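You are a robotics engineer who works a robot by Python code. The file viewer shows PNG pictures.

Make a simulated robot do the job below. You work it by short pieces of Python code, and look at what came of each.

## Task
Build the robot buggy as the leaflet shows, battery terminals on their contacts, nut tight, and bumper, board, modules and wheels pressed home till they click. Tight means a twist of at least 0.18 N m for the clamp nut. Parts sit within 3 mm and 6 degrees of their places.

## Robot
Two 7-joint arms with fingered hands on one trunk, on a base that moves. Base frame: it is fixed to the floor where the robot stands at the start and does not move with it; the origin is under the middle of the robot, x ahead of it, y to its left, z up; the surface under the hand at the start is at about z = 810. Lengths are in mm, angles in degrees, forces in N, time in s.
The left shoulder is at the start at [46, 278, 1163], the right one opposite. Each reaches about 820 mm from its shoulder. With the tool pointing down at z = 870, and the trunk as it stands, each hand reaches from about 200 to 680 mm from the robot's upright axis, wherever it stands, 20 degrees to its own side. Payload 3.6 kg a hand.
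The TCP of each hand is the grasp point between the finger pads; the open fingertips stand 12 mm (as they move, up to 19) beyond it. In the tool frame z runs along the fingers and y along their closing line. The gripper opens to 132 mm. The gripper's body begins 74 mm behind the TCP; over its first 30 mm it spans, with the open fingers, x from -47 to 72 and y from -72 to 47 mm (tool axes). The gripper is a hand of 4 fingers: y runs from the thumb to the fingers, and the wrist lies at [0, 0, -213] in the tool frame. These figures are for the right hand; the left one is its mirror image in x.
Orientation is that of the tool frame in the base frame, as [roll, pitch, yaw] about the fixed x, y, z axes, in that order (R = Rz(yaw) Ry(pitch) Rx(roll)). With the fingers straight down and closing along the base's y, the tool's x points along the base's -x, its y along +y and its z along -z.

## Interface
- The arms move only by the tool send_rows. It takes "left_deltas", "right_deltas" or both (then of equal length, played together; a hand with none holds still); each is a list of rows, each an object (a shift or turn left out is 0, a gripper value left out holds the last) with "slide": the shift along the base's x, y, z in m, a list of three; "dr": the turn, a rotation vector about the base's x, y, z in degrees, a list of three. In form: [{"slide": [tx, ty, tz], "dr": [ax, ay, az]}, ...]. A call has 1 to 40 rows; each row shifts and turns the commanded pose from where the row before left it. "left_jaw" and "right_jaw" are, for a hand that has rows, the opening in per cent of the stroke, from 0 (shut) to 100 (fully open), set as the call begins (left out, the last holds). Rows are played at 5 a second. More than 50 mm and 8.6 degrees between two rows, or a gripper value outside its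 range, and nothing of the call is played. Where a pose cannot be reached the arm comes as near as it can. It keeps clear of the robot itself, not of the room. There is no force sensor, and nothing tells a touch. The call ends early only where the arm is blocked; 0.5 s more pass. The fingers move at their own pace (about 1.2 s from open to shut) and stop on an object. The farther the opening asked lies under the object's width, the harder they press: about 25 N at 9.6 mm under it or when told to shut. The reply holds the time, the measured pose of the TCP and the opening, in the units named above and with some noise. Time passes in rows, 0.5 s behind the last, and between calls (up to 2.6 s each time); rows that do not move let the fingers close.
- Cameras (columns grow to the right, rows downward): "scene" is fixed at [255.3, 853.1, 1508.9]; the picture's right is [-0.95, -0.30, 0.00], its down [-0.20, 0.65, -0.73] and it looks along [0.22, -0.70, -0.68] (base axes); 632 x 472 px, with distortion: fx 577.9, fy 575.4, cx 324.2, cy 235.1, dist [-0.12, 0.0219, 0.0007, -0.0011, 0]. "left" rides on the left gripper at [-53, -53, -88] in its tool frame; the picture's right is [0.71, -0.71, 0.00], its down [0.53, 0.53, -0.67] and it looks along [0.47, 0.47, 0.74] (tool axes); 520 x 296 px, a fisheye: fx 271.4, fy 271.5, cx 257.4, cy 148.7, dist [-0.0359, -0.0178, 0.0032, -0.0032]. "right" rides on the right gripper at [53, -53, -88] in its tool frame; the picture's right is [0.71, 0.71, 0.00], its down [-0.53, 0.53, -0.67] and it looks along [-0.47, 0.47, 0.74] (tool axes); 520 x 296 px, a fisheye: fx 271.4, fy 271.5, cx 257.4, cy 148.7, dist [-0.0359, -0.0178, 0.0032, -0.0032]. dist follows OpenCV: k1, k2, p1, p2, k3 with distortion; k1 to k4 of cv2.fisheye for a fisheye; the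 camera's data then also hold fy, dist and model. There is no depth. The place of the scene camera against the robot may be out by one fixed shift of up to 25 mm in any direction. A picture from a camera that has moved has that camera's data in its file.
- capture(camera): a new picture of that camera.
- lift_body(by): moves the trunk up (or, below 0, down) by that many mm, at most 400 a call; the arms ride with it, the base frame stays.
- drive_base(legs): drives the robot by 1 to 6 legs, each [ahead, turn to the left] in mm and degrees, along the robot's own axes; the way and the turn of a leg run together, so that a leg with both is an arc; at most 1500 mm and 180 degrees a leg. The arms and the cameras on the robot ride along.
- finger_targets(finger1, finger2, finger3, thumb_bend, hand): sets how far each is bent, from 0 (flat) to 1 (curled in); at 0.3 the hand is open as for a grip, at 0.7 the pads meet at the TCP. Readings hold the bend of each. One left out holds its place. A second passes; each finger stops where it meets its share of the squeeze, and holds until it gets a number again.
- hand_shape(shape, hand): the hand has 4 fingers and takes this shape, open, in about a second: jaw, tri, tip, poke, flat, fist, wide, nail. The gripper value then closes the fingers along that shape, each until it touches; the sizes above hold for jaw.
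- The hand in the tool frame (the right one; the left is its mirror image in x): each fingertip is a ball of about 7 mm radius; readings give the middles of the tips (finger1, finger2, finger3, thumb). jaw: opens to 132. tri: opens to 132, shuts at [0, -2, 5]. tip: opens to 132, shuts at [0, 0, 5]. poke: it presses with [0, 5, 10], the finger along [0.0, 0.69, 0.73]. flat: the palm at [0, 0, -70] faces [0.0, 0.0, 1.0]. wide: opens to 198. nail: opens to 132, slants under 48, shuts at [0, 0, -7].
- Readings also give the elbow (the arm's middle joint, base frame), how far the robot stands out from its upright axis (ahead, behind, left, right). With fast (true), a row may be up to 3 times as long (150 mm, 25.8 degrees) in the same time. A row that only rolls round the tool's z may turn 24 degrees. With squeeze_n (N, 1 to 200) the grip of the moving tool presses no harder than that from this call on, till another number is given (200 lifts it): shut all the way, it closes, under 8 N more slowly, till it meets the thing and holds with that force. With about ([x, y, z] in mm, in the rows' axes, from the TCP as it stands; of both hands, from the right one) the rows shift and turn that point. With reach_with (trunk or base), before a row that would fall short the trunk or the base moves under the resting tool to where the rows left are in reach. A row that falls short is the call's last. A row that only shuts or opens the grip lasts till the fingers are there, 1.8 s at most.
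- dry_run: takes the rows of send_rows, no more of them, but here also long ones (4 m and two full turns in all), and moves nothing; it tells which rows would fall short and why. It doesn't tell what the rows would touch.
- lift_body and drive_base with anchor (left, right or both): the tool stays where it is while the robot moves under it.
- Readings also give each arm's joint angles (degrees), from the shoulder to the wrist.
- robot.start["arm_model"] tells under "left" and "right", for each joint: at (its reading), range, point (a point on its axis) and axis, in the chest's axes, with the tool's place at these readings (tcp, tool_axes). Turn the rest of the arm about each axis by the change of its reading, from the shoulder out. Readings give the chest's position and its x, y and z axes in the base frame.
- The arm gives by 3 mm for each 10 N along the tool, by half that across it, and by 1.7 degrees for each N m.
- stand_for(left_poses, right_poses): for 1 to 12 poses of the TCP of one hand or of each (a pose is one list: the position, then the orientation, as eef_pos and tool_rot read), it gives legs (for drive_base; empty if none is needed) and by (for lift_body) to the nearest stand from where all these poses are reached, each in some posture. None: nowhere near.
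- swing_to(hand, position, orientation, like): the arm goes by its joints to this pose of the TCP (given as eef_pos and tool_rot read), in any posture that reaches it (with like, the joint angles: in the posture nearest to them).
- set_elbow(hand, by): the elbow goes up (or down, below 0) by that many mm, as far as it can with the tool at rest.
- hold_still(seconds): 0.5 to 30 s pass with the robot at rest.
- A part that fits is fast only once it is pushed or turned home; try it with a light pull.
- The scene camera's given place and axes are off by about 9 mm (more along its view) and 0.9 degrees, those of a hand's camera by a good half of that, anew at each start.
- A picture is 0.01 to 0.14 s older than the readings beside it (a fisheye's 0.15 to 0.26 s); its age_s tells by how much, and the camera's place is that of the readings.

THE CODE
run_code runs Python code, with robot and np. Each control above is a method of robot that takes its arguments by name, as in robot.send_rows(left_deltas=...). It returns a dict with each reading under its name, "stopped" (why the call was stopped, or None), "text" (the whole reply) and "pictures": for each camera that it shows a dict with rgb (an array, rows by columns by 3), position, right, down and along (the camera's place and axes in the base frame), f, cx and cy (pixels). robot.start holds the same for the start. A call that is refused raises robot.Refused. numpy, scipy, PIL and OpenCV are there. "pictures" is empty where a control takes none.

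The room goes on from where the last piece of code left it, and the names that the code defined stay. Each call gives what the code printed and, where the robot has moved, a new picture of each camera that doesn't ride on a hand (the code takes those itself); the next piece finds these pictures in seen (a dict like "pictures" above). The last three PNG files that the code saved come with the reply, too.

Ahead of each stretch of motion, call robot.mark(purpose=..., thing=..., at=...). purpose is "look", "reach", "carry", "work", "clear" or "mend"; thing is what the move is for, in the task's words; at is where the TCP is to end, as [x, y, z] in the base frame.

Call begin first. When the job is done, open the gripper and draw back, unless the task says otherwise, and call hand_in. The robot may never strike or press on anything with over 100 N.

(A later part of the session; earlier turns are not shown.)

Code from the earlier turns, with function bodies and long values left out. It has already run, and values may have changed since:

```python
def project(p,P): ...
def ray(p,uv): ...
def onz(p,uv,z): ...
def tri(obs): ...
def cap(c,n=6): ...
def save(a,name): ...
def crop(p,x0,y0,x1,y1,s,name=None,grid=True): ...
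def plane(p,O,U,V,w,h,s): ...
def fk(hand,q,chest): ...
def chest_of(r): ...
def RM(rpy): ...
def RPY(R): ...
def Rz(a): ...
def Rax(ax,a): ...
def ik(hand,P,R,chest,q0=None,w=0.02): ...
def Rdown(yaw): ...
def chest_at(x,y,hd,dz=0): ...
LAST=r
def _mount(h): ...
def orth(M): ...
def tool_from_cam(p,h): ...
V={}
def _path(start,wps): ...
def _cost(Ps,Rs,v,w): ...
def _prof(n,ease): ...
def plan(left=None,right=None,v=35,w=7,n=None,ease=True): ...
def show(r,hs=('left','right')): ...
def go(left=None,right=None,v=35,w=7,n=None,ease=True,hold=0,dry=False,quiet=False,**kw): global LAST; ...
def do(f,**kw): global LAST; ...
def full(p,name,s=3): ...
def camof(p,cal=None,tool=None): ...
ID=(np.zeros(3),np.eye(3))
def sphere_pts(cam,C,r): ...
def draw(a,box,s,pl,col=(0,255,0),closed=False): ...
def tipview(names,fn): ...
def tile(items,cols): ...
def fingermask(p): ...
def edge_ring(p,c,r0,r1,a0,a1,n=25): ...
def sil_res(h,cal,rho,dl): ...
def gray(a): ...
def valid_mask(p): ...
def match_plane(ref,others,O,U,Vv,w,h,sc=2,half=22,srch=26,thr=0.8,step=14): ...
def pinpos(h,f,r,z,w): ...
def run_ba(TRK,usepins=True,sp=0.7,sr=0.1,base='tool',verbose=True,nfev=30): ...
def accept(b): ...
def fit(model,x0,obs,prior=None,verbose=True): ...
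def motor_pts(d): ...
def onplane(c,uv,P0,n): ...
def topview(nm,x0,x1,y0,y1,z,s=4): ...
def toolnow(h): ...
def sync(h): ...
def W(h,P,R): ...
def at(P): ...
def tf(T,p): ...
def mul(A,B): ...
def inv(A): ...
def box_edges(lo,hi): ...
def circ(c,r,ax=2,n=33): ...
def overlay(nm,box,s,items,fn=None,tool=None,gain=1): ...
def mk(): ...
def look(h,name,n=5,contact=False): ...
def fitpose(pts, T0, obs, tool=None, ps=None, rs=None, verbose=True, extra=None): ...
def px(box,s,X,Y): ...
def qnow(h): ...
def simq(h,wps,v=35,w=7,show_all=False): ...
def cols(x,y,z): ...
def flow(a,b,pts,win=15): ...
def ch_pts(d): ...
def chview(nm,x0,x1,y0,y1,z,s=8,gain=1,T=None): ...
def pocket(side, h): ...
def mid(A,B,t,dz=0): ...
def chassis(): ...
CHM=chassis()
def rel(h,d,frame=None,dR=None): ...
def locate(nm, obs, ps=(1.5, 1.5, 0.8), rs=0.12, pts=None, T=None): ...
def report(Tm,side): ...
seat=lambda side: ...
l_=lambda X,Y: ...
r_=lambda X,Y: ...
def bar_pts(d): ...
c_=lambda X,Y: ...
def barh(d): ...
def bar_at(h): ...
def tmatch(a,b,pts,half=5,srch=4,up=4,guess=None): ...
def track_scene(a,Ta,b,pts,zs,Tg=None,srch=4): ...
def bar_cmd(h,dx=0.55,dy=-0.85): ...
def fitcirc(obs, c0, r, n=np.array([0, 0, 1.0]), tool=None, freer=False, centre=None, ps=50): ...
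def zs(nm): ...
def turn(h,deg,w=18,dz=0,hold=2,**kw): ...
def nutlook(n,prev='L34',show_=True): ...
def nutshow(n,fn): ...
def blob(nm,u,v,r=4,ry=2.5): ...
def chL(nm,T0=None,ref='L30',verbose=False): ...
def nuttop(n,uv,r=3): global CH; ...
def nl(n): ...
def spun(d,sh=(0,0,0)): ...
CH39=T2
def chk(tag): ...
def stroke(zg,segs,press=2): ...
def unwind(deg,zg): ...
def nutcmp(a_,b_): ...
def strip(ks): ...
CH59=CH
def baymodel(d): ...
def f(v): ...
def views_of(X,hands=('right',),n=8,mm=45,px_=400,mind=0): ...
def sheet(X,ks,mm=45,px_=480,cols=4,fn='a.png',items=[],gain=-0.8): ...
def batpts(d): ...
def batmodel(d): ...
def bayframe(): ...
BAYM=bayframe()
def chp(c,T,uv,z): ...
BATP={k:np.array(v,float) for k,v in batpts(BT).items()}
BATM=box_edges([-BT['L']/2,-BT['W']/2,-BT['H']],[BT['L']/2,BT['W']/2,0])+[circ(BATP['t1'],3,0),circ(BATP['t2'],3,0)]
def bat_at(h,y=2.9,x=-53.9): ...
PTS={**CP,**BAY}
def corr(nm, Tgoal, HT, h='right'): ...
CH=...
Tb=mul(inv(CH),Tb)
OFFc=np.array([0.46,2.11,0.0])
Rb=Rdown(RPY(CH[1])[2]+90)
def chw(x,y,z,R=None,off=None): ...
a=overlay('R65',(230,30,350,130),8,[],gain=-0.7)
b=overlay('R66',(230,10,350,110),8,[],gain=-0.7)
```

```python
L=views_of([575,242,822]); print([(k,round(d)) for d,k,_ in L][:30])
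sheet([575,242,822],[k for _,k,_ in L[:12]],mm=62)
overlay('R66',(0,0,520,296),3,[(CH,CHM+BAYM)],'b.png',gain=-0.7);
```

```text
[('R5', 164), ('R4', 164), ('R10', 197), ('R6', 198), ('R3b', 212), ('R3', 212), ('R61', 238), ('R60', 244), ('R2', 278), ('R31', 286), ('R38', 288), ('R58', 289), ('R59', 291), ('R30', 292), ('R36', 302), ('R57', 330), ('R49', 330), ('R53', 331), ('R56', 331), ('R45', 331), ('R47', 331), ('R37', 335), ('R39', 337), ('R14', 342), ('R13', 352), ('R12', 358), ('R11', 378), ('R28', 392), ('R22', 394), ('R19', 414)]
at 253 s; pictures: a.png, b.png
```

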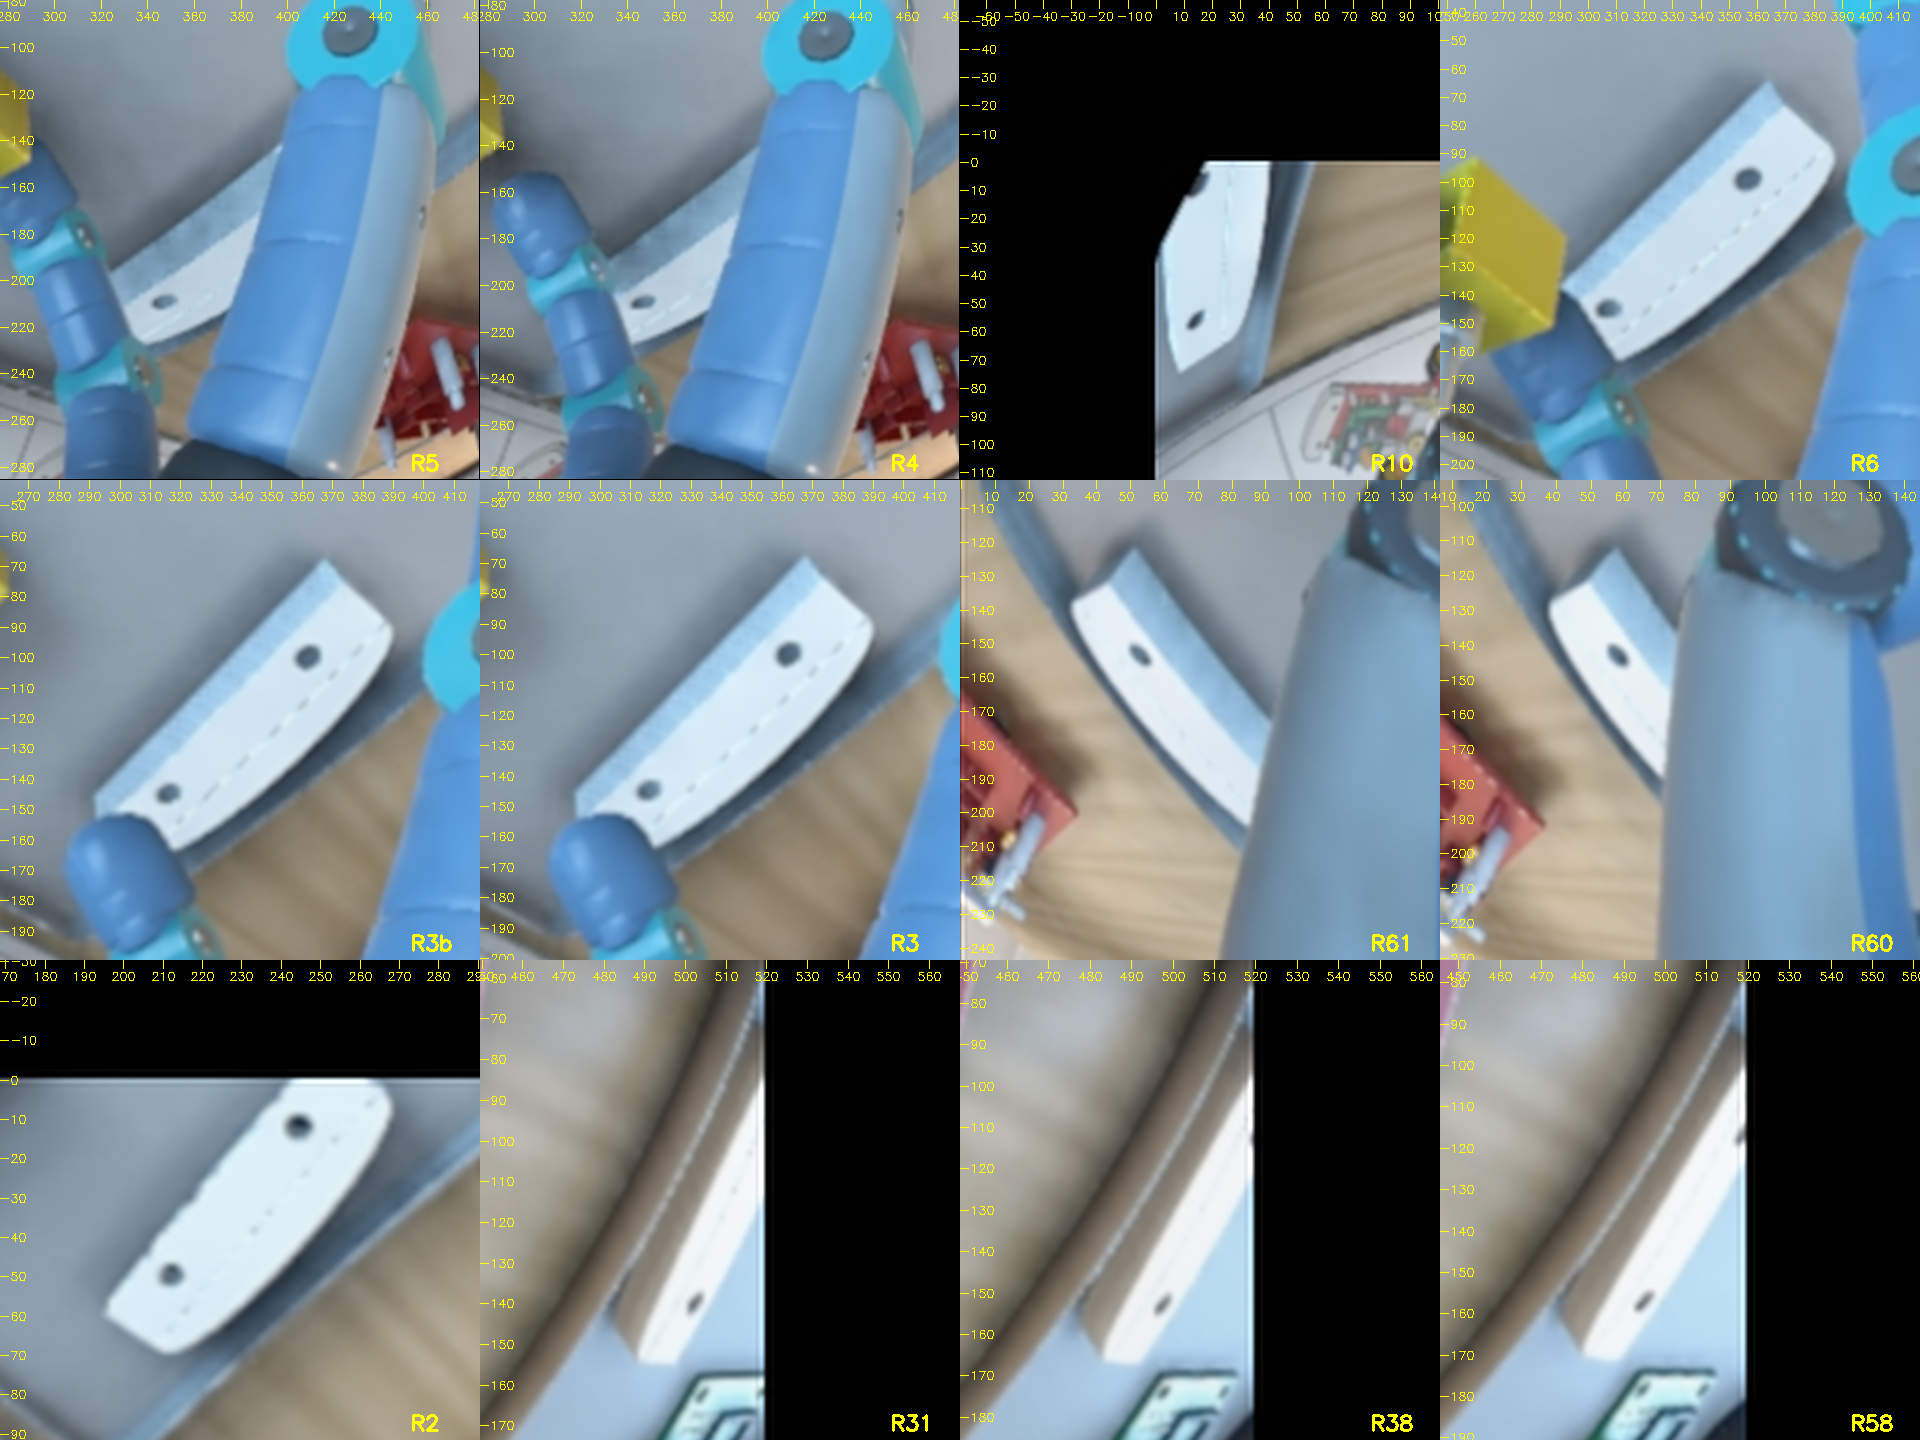

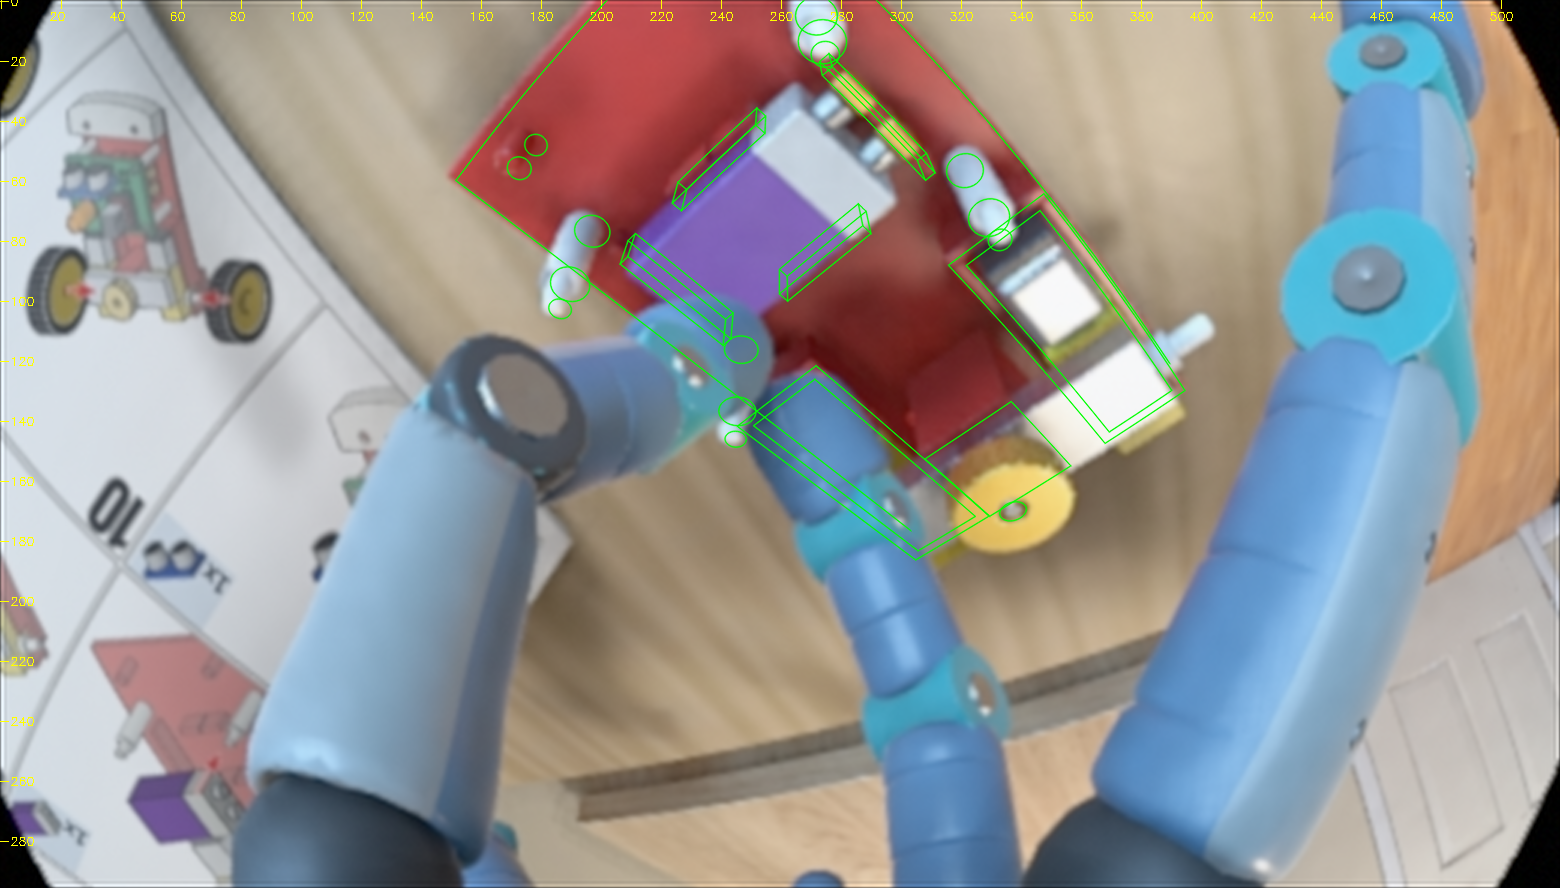

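```python
def bumpts(d):
    L,H=d['L'],d['H']
    return {'hl':[0,d['s'],0],'hr':[0,-d['s'],0],'rl':[-d['xr'],L,0],'rr':[-d['xr'],-L,0],'rlb':[-d['xr'],L,-H],'rrb':[-d['xr'],-L,-H],'fl':[d['xf'],L,0],'fr':[d['xf'],-L,0]}
def bummodel(d):
    T=(np.array([d['x'],d['y'],d['z']]),Rz(d['yaw'])); return {k:tf(T,np.array(v,float)) for k,v in bumpts(d).items()}
obsB=[('R3b','hl',(362,100)),('R3b','hr',(316,145)),('R3b','rl',(370.7,75),1),('R3b','rlb',(367.5,67.5)),('R3b','fl',(390.3,91.7),1),('R3b','rrb',(291.7,146.3)),('R3b','fr',(317,164),1),
('R6','hl',(356.3,98.7)),('R6','hr',(307.2,144.7)),('R6','rlb',(363.3,64)),('R6','rl',(367.5,73),1),('R6','fl',(387,91.5),1),('R6','fr',(311,163.5),1),
('R2','hl',(244.3,11.7)),('R2','hr',(212,49.7)),('R2','rr',(195.3,59),1),('R2','fr',(211.5,69.7),1),('R59','hr',(497.7,53),1),('R59','hl',(484.3,97.3),1),('R61','hr',(53,153),1),('R61','rr',(44,132),1),('R61','fr',(32.5,139),1),('R61','rrb',(51.3,121.7),1)]
BU=fit(bummodel,dict(x=575,y=239,z=827,yaw=96,L=44,H=13,s=26,xr=8,xf=11),obsB)
TBU=(np.array([BU['x'],BU['y'],BU['z']]),Rz(BU['yaw'])); BUP={k:np.array(v,float) for k,v in bumpts(BU).items()}
a=chview('R3b',-15,45,-55,55,0,s=8,gain=0.9,T=TBU); b=chview('R2',-15,45,-55,55,0,s=8,gain=1.2,T=TBU)
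c=overlay('R62',(135,60,180,105),12,[(CH59,BAYM)],gain=-0.6); d=overlay('R66',(150,30,195,75),12,[(CH,BAYM)],gain=-0.6); e=overlay('R62',(205,0,250,45),12,[(CH59,BAYM)],gain=-0.6)
save(np.hstack([a,b]),'a.png'); save(np.hstack([c,d,e]),'b.png')
```

```text
x=575.30±0.17 y=239.18±0.30 z=826.15±0.37 yaw=96.50±0.29 L=45.07±0.23 H=11.24±0.75 s=26.01±0.22 xr=8.50±0.47 xf=13.65±0.63
res [('R3b', 'hl', [-0.1, -0.6]), ('R3b', 'hr', [0.2, -0.6]), ('R3b', 'rl', [1.4, -0.2]), ('R3b', 'rlb', [-0.7, 0.4]), ('R3b', 'fl', [0.1, 0.1]), ('R3b', 'rrb', [0.2, -0.8]), ('R3b', 'fr', [-3.9, 1.2]), ('R6', 'hl', [0.1, -0.2]), ('R6', 'hr', [0.0, -0.3]), ('R6', 'rlb', [-0.6, 0.5]), ('R6', 'rl', [0.1, -0.6]), ('R6', 'fl', [1.0, -0.5]), ('R6', 'fr', [-6.6, 2.0]), ('R2', 'hl', [0.3, 0.2]), ('R2', 'hr', [0.4, -0.1]), ('R2', 'rr', [0.1, -0.6]), ('R2', 'fr', [0.7, 0.1]), ('R59', 'hr', [0.5, -0.9]), ('R59', 'hl', [0.6, -0.4]), ('R61', 'hr', [-0.9, 0.1]), ('R61', 'rr', [-0.6, 0.2]), ('R61', 'fr', [-1.1, 0.4]), ('R61', 'rrb', [-0.8, 1.0])]
at 253 s; pictures: a.png, b.png
```

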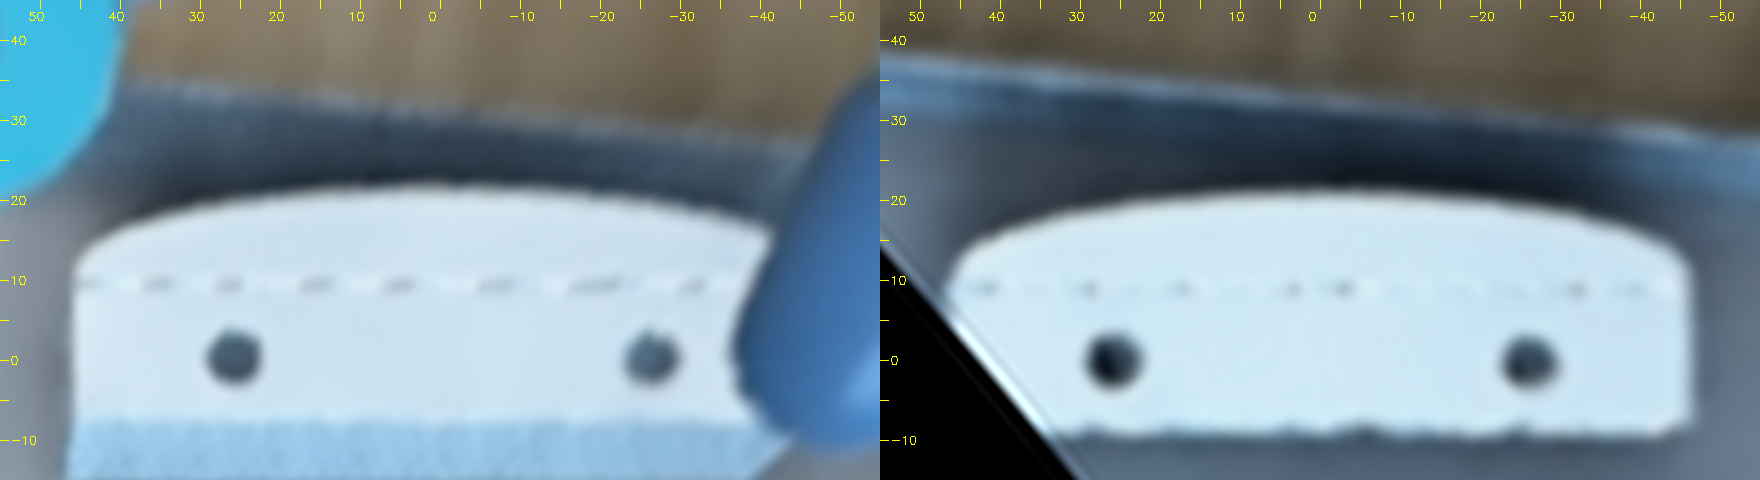

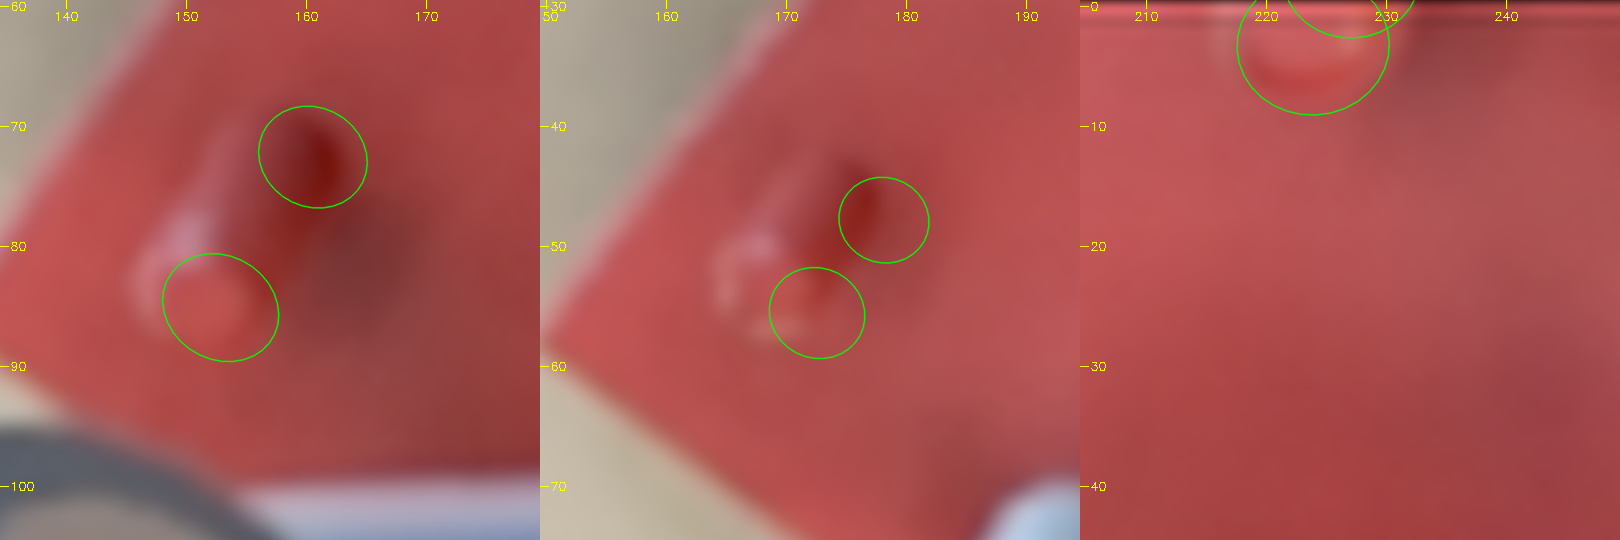

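```python
c=camof(V['R62']); print(chp(c,CH59,(151,84.3),12.9),chp(c,CH59,(223,1.8),12.9))
c=camof(V['L39']); print(chp(c,CH39,(263.7,129.3),12.9),chp(c,CH39,(329.7,139.3),12.9))
BU.update(L=45.5,H=12,xf=10.5); BUP={k:np.array(v,float) for k,v in bumpts(BU).items()}
t=np.linspace(-1,1,25); arc=np.c_[9.5+12*np.sqrt(1-t**2),45.5*t,0*t]
BUM=box_edges([-8.5,-45.5,-12],[9.5,45.5,0])+[arc,circ(BUP['hl'],3.3),circ(BUP['hr'],3.3)]
Pb=tf(TBU,[3,0,0]); yb=BU['yaw']
robot.mark(purpose='reach',thing='bumper',at=at([Pb[0],Pb[1],827]))
do(robot.hand_shape,shape='tip',hand='right')
wp=[W('right',[572,300,897],Rdown(70)),W('right',[Pb[0],Pb[1],864],Rdown(yb))]
go(right=wp,v=30,w=8,hold=3,right_jaw=81)
look('right','R67',5); print(LAST['right_fingertips'])
overlay('R67',(0,0,520,296),3,[(TBU,BUM)],'a.png',gain=-0.9);
```

```text
[-8.2  25.93 12.9 ] [ -8.5  -25.97  12.9 ]
[-10.17  26.06  12.9 ] [ -9.87 -25.81  12.9 ]
right: pos [574.1 241.1 864.5] err [-0.26  0.14  0.5 ] rot err [-0.11  0.09  0.1 ] open 105.0 bend [0.05, 0.38, 0.05, 0.38] q [74.3, 40.5, -73.8, 95.7, 80.9, -84.4, -108.0]
[[97.0, 0.4, -10.2], [0.7, 59.9, 4.6], [-96.2, -0.3, -10.1], [-0.1, -60.1, 6.2]]
at 257 s; pictures: scene, a.png
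```

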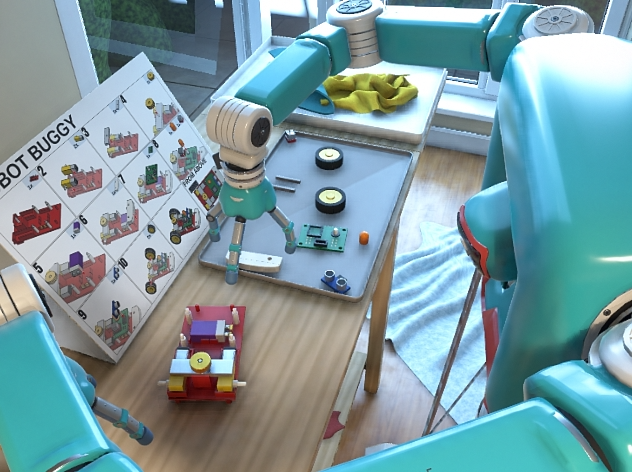

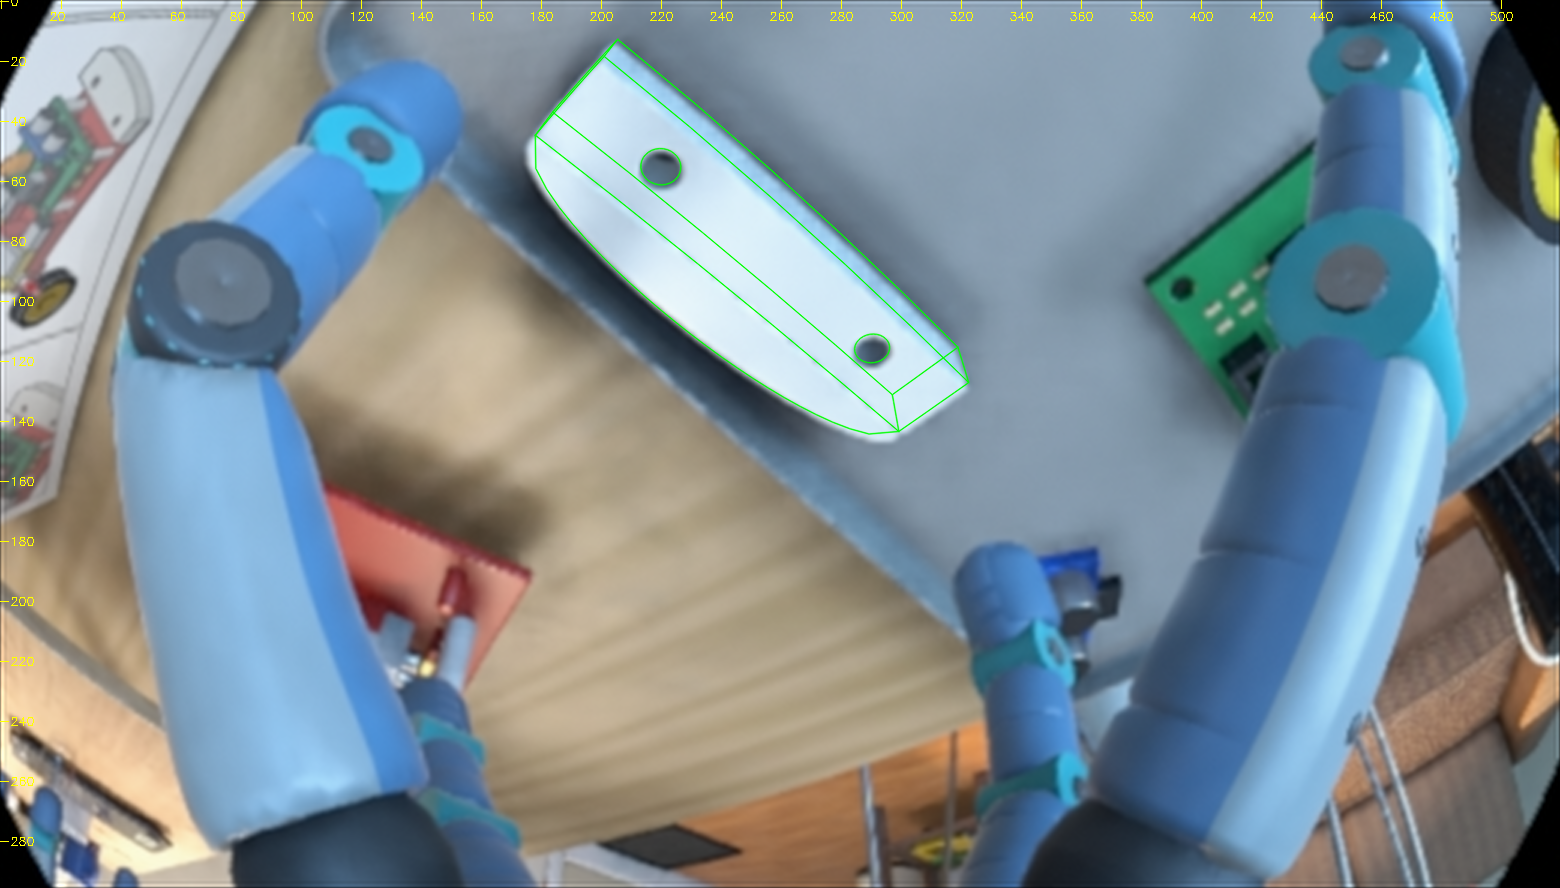

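```python
Pb=tf(TBU,[3.5,0,0])
go(right=[W('right',[Pb[0],Pb[1],827],Rdown(yb))],v=12,hold=1,quiet=True)
go(right=[rel('right',[0,0,0])],n=1,hold=2,right_jaw=0)
robot.mark(purpose='carry',thing='bumper',at=at(tf(CH,[-5,0,22])))
go(right=[rel('right',[0,0,28])],v=12,quiet=True); print(LAST['right_fingertips'])
do(robot.finger_targets,finger1=0.1,finger3=0.1,hand='right')
look('right','R68',5); print(LAST['right_fingertips'],LAST['right_opening'])
HBU=mul(inv((np.array([Pb[0],Pb[1],827]),Rdown(yb))),TBU)
overlay('R68',(130,20,370,220),7,[(mul(V['R68']['tool'],HBU),BUM)],'a.png',gain=-1.0);
```

```text
right: pos [574.8 243.8 827.2] err [0.5  2.34 0.2 ] rot err [-0.11  0.09  0.1 ] open 83.6 bend [0.19, 0.45, 0.18, 0.45] q [71.3, 38.3, -75.7, 92.8, 77.6, -81.3, -108.9]
[[76.6, 0.2, 3.2], [0.1, 48.9, 4.4], [-74.8, 0.2, 3.6], [-0.2, -49.8, 5.7]]
[[91.9, -0.3, -6.6], [0.1, 48.9, 4.4], [-93.0, -0.4, -7.5], [-0.2, -49.8, 5.7]] 90.6
at 263 s; pictures: scene, a.png
```

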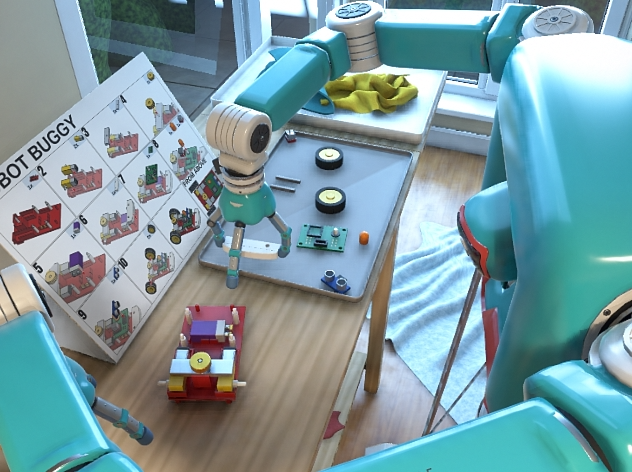

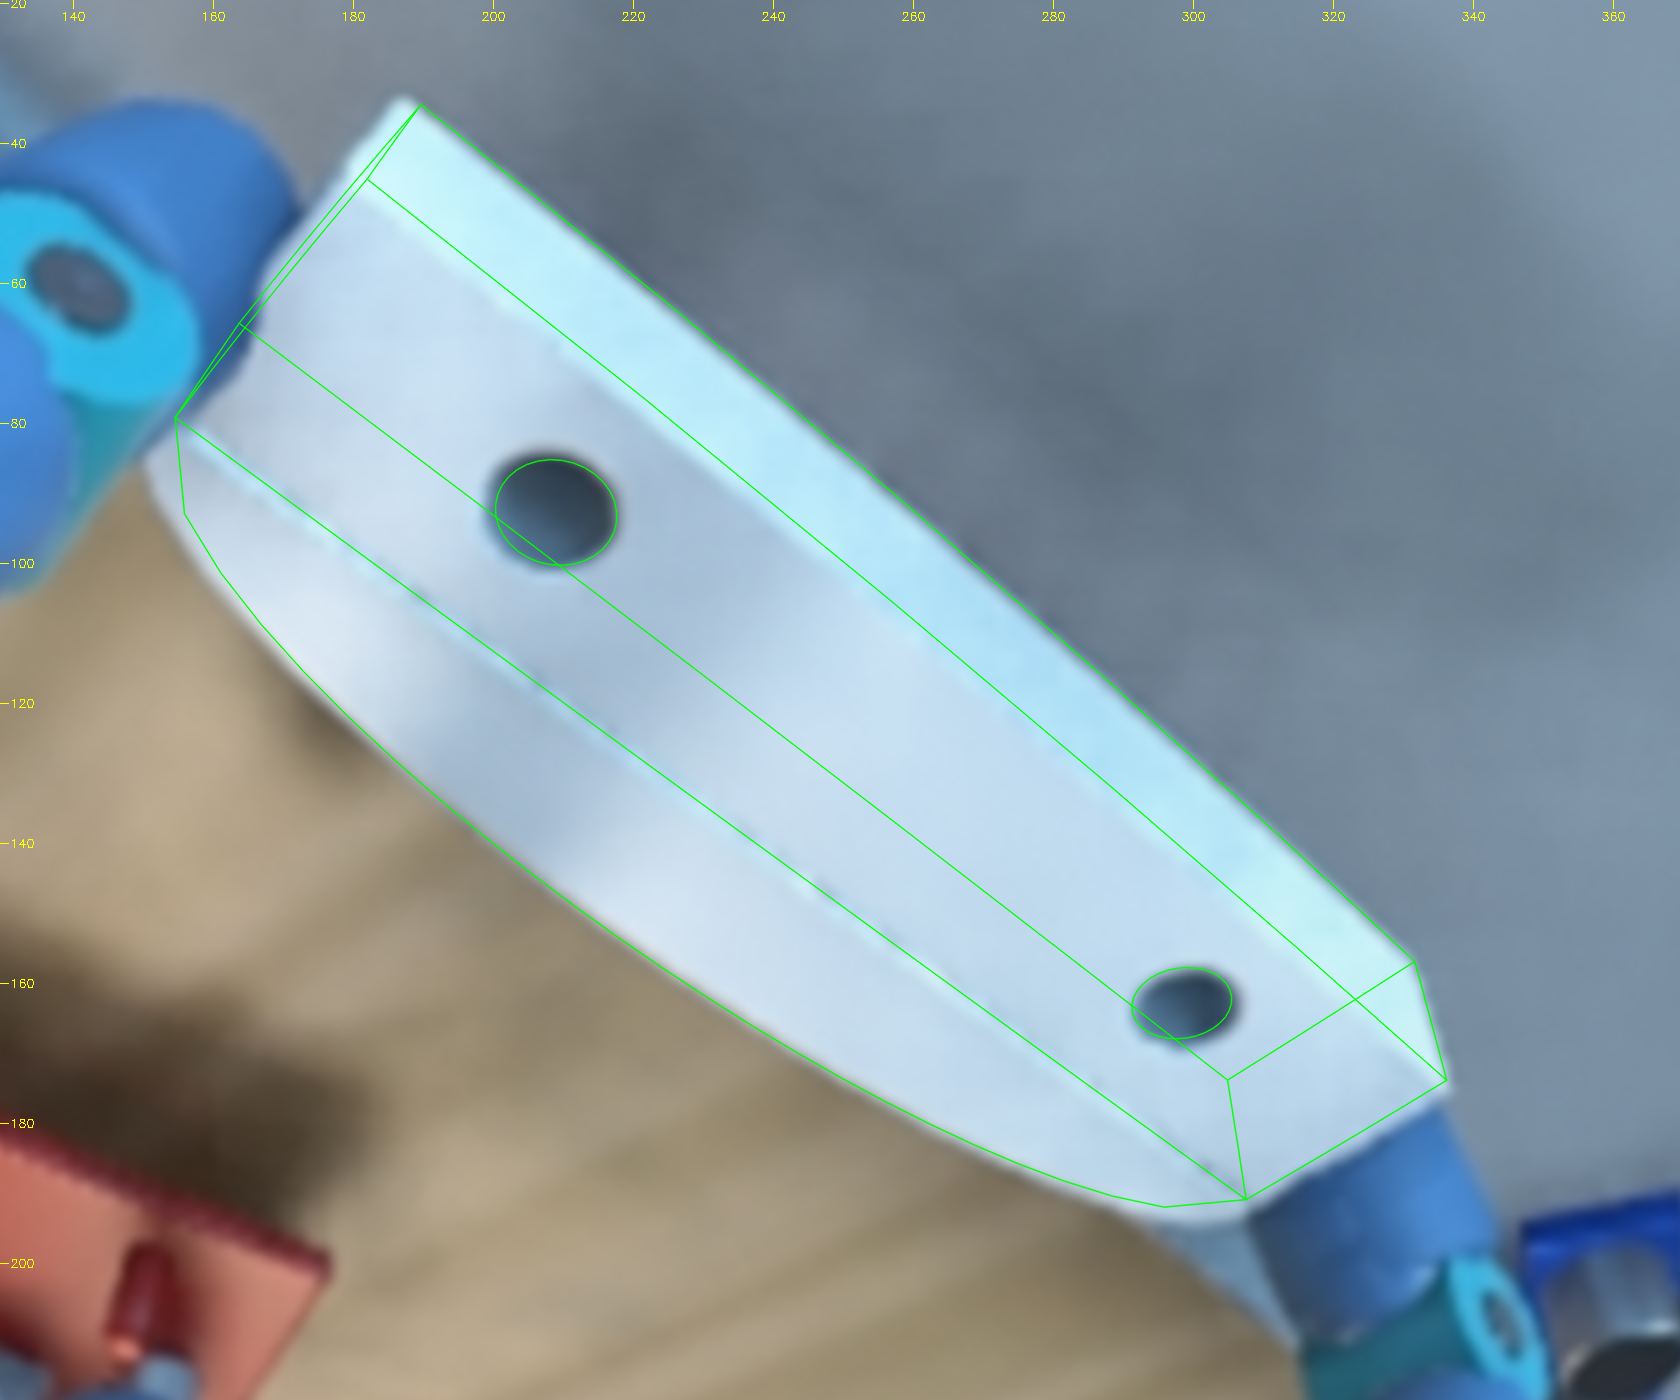

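```python
BU.update(xr=8.0,H=12.5); BUP={k:np.array(v,float) for k,v in bumpts(BU).items()}
BUM=box_edges([-8,-45.5,-12.5],[9.5,45.5,0])+[arc,circ(BUP['hl'],3.5),circ(BUP['hr'],3.5)]
HBU=fitpose(BUP,HBU,[('R68','hr',(208.2,92.5),.4),('R68','hl',(299,163.5),.4),('R68','rr',(179.5,46),1),('R68','rrb',(187,33),1),('R68','rl',(337,175.5),1),('R68','rlb',(331.7,157),1)],tool=ID,ps=[3,3,1.5],rs=[2,2,2]); print(HBU[0],RPY(HBU[1]))
DOW=dict(x=-8.6,y=26,h=13.3)
def bum_at(h,x=None,y=0): return mul(CH,(np.array([DOW['x'] if x is None else x,y,h+12.5]),np.eye(3)))   # h: underside, chassis z
Th=mul(bum_at(13.3+9),inv(HBU)); print(Th[0],RPY(Th[1]))
wp=[W('right',[576,265,885],Rdown(60)),W('right',[581,335,888],Rdown(-25)),(Th[0]-OFFc+[0,0,18],Th[1]),(Th[0]-OFFc,Th[1])]
simq('right',wp)
go(right=wp,v=12,w=8.3,hold=4)
look('right','R69',5); look('left','L69',6); look('scene','S69',5)
overlay('R69',(0,0,520,296),3,[(mul(V['R69']['tool'],HBU),BUM),(CH,CHM+BAYM)],'a.png',gain=-0.7); overlay('L69',(270,220,370,296),12,[(mul(V['R69']['tool'],HBU),BUM),(CH,CHM+BAYM)],'b.png',gain=-0.9);
```

```text
d [ 0.73 -0.68 -1.43  0.07  0.51 -0.11] +- [0.35 0.25 0.63 0.73 1.4  0.43]
res [('hr', [-0.2, 0.1]), ('hl', [0.1, -0.0]), ('rr', [0.0, -0.8]), ('rrb', [1.0, 0.7]), ('rl', [-0.5, -0.5]), ('rlb', [0.2, -0.0])]
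[ 4.23 -0.68 -0.58] [179.93  -0.51 179.89]
[584.71 362.46 859.34] [179.93   0.51 109.28]
right end q [ 75.  17. -66.  71.  72. -91.  56.] worst 0.0 min [  73.   17.  -74.   71.   72.  -93. -106.] max [ 77.  40. -65.  95.  81. -84.  56.] elbow [ 483.   90. 1077.]
right: pos [584.4 361.6 860.1] err [0.15 1.25 0.76] rot err [0.08 0.1  0.02] open 90.6 bend [0.1, 0.45, 0.1, 0.45] q [74.8, 16.3, -65.5, 70.8, 72.0, -91.1, 55.5]
at 269 s; pictures: scene, a.png, b.png
```

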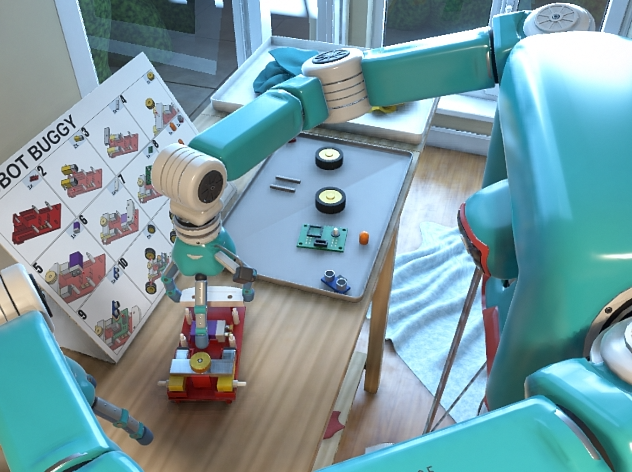

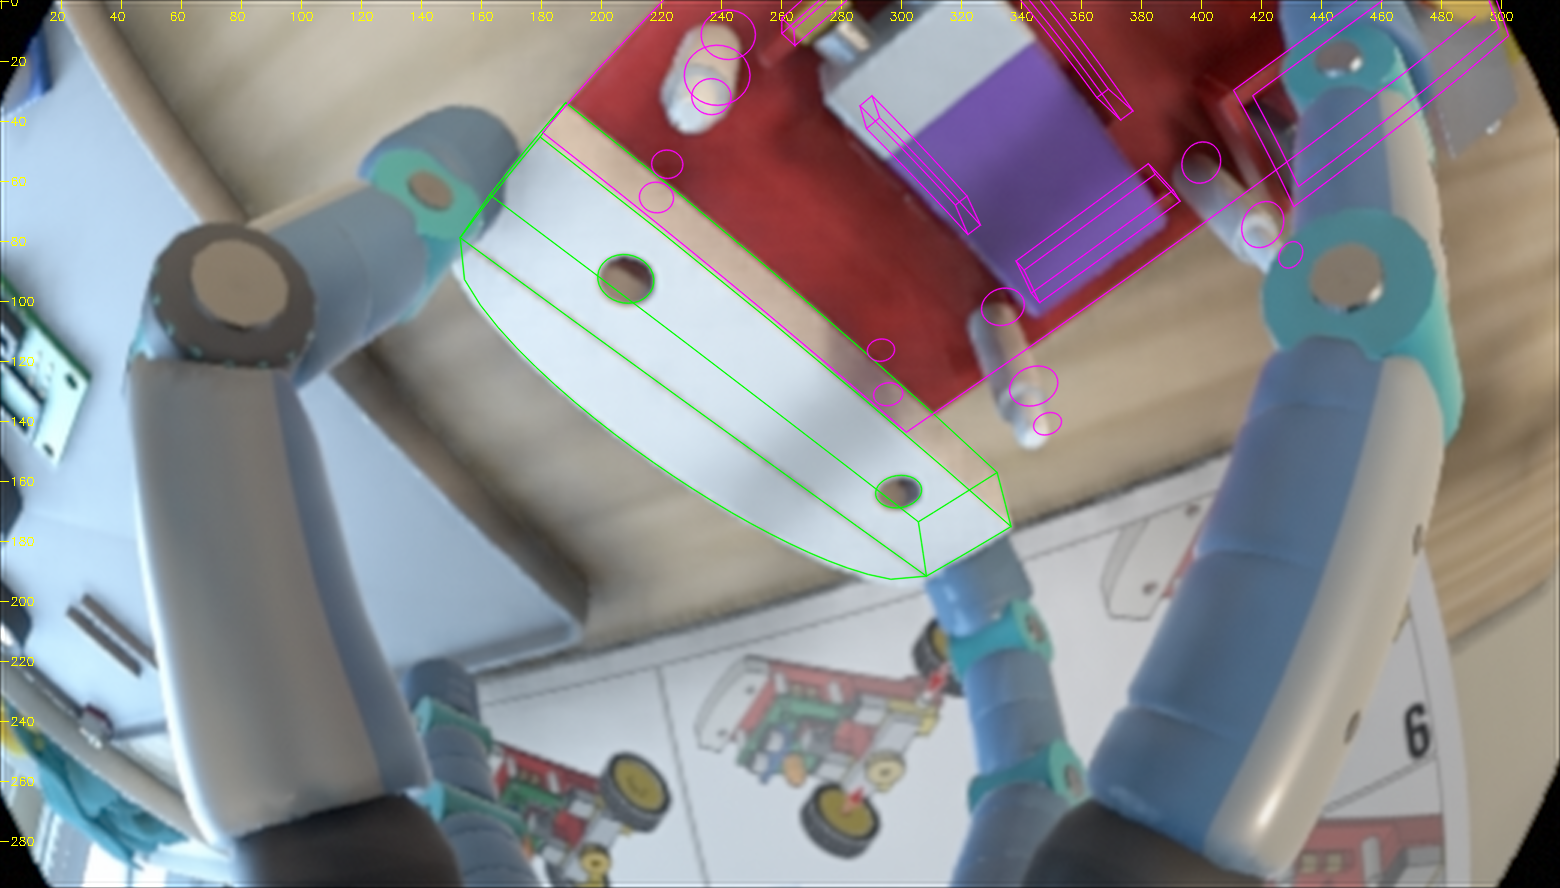

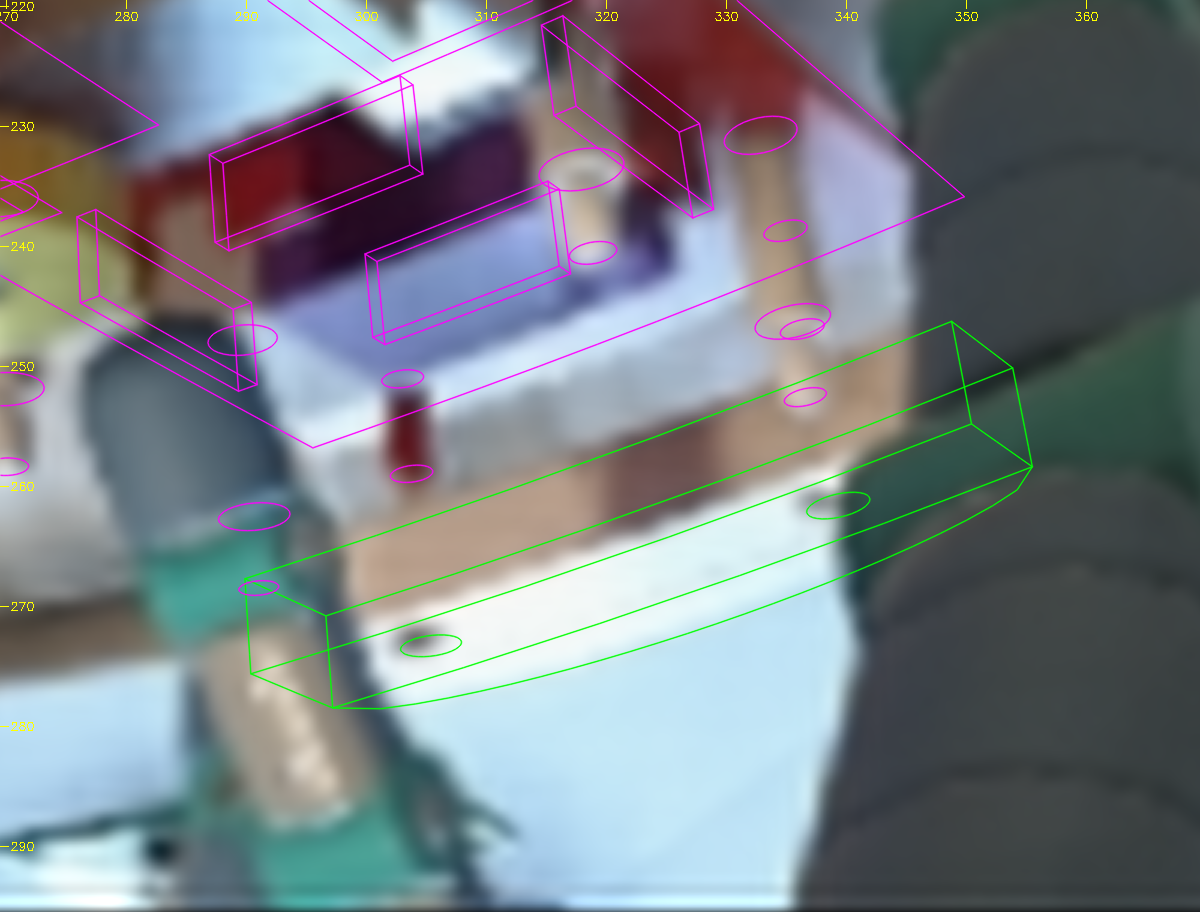

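```python
ims=[overlay('R69',(205,10,255,60),9,[],gain=-0.9),overlay('R69',(315,105,365,155),9,[],gain=-0.9),overlay('R69',(255,5,305,55),9,[],gain=-0.8),overlay('R69',(320,60,400,140),5.6,[],gain=-0.8),
overlay('R67',(130,180,180,230),9,[],gain=-0.8),overlay('R68',(130,190,180,240),9,[],gain=-0.8),overlay('L66',(280,235,345,300),6.9,[],gain=-1),overlay('R66',(150,40,220,110),6.4,[],gain=-0.7),
overlay('S66',(175,298,250,373),6,[],gain=-0.9),overlay('S57',(95,365,175,445),5.6,[],gain=-0.9)]
save(tile([i[:450,:450] for i in ims],4),'a.png')
```

```text
at 269 s; pictures: a.png
```

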